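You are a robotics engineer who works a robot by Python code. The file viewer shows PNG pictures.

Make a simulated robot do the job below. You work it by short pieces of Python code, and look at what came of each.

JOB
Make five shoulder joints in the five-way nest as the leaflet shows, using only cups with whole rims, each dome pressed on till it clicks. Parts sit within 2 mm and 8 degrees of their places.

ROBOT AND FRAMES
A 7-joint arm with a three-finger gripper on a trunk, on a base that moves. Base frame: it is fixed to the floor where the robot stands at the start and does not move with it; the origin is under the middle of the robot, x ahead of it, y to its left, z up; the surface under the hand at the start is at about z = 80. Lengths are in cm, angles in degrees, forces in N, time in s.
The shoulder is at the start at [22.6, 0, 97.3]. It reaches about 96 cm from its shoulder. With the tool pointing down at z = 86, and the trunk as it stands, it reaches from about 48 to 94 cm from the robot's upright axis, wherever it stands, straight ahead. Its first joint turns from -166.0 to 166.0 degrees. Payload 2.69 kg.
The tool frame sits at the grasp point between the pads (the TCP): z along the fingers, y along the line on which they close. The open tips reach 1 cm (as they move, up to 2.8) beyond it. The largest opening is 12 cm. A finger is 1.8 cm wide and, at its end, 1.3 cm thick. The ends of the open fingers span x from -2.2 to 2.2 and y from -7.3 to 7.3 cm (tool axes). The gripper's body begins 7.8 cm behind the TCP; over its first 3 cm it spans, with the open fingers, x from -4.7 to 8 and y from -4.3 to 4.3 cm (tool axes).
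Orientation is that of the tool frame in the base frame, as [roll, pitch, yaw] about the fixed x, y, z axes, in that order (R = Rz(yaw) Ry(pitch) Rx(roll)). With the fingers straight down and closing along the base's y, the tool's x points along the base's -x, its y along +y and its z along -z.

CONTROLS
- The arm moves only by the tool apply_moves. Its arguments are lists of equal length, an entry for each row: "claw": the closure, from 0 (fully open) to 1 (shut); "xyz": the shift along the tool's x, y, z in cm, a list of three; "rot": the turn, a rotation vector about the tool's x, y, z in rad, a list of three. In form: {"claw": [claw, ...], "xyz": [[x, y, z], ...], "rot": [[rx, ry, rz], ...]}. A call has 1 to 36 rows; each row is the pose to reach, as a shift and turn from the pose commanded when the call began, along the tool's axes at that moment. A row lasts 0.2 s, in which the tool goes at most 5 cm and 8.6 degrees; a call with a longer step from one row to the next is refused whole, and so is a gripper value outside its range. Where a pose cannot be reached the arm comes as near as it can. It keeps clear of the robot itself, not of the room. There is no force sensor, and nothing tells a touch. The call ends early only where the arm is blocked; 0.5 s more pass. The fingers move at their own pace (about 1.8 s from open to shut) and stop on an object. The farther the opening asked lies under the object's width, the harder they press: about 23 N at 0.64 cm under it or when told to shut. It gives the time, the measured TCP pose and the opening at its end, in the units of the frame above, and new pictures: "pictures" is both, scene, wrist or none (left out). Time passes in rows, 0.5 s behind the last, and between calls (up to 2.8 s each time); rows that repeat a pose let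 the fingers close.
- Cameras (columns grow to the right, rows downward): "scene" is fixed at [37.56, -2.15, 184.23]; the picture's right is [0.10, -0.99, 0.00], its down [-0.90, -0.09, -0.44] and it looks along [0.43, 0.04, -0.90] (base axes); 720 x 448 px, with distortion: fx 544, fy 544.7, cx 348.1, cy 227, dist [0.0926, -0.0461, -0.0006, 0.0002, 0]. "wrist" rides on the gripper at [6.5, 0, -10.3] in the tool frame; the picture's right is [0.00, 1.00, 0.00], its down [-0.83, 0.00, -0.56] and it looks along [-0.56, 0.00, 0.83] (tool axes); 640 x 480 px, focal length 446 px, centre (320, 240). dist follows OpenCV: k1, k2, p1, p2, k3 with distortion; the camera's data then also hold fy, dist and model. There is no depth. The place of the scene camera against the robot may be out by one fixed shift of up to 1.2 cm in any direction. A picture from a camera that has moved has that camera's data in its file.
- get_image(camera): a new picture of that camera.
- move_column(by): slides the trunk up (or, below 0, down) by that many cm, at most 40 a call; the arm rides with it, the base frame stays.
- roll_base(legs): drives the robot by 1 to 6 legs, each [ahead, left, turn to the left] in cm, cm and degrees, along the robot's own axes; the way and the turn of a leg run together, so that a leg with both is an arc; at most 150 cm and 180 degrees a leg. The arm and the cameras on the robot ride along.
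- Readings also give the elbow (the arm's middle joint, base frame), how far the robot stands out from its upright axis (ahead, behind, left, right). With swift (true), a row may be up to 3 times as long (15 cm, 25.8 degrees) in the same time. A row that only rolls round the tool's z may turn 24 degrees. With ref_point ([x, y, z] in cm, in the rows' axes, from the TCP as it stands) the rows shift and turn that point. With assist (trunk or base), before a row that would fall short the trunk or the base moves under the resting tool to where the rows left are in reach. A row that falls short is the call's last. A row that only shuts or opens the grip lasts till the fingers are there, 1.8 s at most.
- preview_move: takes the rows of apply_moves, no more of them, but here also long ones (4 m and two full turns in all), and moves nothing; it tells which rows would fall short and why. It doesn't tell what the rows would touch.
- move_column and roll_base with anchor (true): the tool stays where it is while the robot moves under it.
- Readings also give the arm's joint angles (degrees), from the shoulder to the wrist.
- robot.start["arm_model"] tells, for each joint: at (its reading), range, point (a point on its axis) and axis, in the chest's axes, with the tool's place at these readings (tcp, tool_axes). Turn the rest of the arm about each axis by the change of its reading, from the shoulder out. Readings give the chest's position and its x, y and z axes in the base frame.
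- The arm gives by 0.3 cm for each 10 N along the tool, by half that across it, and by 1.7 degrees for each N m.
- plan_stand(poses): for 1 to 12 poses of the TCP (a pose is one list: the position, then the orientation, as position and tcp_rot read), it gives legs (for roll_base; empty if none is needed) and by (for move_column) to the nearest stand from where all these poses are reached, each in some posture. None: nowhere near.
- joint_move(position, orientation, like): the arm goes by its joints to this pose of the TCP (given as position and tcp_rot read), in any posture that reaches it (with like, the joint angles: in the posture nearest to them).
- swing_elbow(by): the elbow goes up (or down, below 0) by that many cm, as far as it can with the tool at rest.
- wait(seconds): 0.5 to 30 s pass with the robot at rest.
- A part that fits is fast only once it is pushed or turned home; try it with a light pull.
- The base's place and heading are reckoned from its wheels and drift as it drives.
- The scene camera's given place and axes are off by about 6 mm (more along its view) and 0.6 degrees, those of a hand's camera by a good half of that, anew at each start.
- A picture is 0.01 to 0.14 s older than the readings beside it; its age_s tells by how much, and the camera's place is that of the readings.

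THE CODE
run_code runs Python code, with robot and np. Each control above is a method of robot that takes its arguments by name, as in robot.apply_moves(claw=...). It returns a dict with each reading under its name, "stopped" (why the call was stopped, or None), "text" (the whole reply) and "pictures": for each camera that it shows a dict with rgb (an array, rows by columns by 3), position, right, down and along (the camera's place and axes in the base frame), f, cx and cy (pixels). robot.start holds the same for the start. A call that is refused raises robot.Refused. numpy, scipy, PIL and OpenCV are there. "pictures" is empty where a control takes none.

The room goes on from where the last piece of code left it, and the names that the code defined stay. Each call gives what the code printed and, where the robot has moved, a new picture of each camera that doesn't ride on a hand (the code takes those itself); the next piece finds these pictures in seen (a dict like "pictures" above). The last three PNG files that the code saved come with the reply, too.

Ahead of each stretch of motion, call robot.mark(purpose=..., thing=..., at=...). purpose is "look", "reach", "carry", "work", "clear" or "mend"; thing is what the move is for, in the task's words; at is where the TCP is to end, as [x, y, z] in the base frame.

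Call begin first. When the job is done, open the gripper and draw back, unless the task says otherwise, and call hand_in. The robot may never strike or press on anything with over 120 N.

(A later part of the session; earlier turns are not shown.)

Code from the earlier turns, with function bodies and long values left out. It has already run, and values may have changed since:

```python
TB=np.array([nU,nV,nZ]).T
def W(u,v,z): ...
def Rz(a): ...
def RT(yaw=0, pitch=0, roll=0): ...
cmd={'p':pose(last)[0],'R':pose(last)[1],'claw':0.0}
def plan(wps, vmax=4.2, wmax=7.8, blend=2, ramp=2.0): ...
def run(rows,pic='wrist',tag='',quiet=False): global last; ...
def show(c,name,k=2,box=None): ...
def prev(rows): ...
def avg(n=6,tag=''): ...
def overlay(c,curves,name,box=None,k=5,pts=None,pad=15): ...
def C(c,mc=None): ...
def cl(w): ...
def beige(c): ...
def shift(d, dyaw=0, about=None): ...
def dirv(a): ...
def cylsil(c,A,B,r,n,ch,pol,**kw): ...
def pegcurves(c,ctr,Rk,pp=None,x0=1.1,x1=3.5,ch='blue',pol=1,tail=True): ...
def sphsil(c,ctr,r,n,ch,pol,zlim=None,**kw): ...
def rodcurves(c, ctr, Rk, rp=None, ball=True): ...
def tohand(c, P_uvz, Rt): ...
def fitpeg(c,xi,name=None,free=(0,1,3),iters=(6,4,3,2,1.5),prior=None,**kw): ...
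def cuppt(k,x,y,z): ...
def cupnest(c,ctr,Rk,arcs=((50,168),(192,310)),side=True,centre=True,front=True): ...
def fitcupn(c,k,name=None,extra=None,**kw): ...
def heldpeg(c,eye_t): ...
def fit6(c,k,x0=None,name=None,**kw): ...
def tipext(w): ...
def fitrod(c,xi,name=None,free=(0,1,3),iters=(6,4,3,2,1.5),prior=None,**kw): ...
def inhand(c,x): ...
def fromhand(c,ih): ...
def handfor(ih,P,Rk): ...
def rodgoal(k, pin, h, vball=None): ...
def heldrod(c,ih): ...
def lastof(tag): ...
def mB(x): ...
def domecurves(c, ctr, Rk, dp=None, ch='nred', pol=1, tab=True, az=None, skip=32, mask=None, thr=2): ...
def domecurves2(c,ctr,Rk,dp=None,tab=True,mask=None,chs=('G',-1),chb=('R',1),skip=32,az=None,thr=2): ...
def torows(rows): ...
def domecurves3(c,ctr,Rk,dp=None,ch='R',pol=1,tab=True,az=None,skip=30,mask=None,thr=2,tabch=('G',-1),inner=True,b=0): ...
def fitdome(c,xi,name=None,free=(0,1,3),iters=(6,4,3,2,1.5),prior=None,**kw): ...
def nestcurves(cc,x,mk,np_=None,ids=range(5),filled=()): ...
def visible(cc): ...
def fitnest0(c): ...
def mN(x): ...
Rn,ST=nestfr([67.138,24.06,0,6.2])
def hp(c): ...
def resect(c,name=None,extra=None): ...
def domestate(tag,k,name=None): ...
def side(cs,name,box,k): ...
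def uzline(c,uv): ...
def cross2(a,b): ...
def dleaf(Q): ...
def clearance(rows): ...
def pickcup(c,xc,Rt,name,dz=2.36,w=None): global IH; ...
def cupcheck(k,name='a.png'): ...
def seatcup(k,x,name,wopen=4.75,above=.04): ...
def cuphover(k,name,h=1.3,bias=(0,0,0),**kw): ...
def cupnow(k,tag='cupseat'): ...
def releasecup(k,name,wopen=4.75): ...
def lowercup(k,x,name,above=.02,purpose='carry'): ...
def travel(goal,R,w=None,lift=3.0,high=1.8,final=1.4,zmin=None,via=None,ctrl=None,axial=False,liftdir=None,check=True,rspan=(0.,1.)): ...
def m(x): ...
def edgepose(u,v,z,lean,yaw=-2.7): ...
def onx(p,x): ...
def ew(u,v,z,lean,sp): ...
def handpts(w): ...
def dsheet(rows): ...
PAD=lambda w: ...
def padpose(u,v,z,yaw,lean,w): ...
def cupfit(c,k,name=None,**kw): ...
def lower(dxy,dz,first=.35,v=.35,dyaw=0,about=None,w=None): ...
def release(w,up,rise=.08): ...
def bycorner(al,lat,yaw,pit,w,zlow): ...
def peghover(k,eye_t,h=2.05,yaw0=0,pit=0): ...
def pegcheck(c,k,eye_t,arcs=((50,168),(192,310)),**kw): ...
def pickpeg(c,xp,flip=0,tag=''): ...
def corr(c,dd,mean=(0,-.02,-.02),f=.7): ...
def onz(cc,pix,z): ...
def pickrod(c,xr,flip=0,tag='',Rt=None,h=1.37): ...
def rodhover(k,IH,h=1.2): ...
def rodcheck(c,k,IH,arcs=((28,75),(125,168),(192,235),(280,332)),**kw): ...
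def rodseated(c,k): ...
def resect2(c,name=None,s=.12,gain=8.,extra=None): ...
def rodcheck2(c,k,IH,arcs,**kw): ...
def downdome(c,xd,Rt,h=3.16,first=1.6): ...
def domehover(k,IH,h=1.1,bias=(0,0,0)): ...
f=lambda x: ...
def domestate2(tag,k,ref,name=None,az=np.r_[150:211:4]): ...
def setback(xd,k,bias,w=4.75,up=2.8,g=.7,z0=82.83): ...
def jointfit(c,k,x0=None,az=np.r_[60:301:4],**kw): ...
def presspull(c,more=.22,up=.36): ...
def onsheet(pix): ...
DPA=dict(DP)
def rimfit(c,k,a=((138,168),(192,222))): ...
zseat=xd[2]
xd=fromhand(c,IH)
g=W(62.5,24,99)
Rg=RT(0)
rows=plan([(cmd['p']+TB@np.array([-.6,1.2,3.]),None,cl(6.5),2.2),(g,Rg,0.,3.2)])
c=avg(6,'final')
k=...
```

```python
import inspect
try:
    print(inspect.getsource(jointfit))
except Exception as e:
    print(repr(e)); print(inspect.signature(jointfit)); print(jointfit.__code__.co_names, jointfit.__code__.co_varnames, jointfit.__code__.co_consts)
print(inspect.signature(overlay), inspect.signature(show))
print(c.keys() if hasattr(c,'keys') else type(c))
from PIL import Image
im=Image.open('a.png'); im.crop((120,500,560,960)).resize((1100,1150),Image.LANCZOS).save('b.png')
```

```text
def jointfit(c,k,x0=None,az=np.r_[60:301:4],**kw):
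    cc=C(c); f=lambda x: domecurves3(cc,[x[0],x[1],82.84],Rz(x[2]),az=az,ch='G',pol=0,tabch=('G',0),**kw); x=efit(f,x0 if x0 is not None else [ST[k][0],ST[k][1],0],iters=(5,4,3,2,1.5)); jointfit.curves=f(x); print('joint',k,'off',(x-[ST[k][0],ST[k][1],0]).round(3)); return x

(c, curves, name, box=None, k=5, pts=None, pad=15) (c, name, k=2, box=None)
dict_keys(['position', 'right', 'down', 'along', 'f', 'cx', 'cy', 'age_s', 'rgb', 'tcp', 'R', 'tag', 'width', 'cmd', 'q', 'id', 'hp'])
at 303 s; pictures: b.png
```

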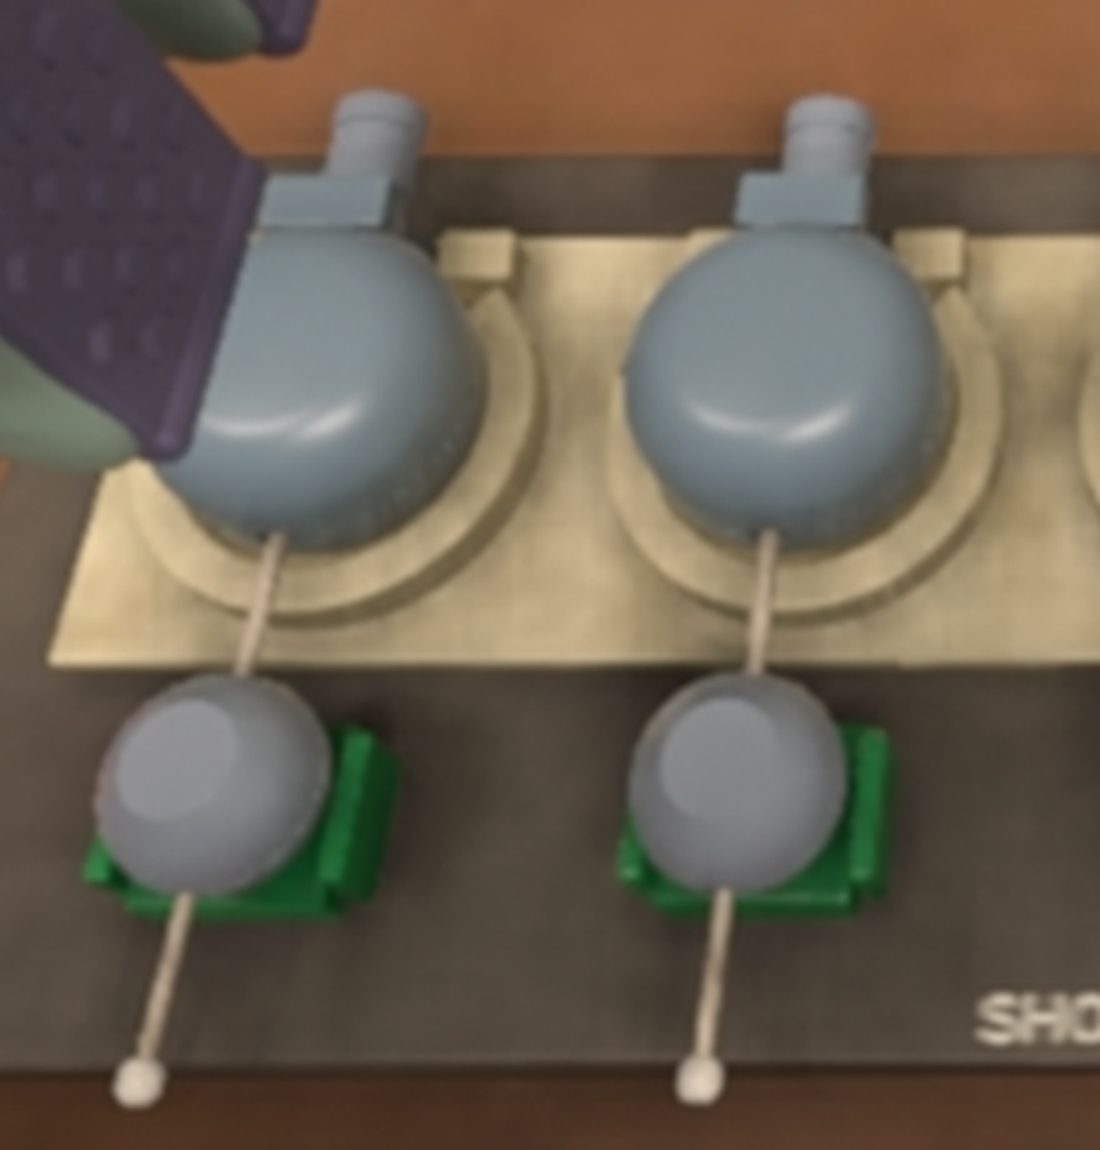

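```python
cc=C(c)
cur=[]
for k in (0,4):
    cur.append(domecurves3(cc,[ST[k][0],ST[k][1],82.84],Rz(0),az=np.r_[30:331:4],ch='G',pol=0,tabch=('G',0),inner=False,dp=DPA))
overlay(c,cur[0],'a.png',k=8)
overlay(c,cur[1],'b.png',k=8)
for az in (np.r_[30:131:4],np.r_[230:331:4],np.r_[130:331:4],np.r_[30:231:4]):
    try: jointfit(c,0,az=az,inner=False,dp=DPA)
    except Exception as e: print(repr(e))
```

```text
n 36 of 52 med 0.197 inl 0.92
joint 0 off [ 0.103  0.072 -1.649]
n 41 of 52 med 0.402 inl 0.73
joint 0 off [ 0.127 -0.161  4.363]
n 61 of 77 med 0.169 inl 0.82
joint 0 off [-0.253 -0.297  7.634]
n 51 of 77 med 0.278 inl 0.8
joint 0 off [ 0.109  0.07  -1.587]
at 303 s; pictures: a.png, b.png
```

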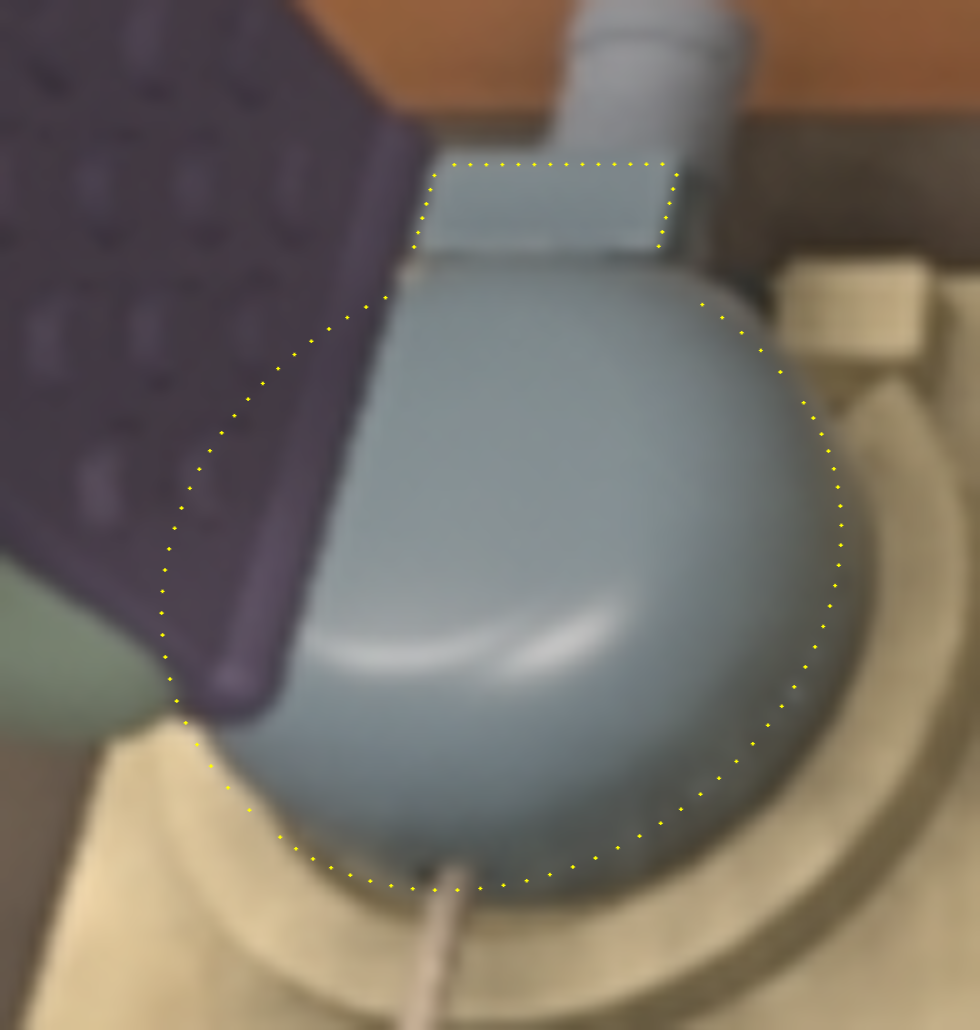

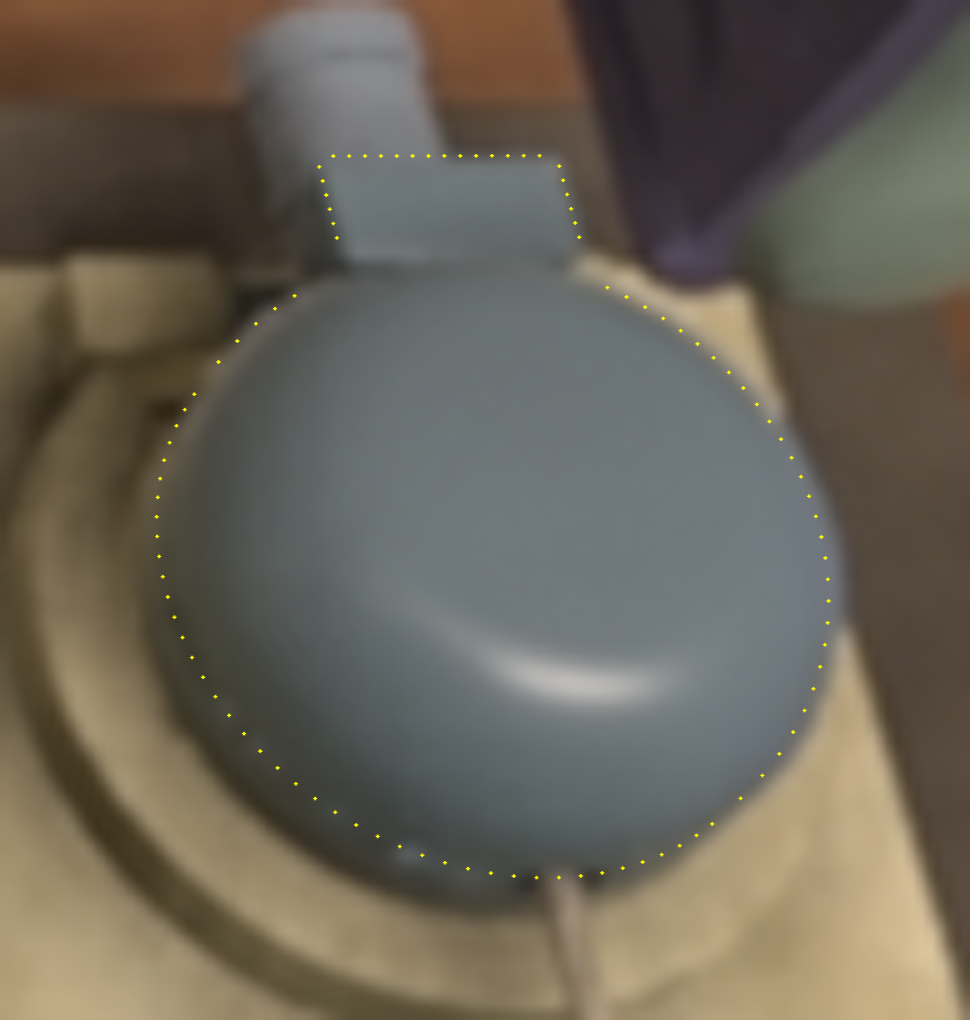

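Request:
hand_in()

```text
Handed in.
```

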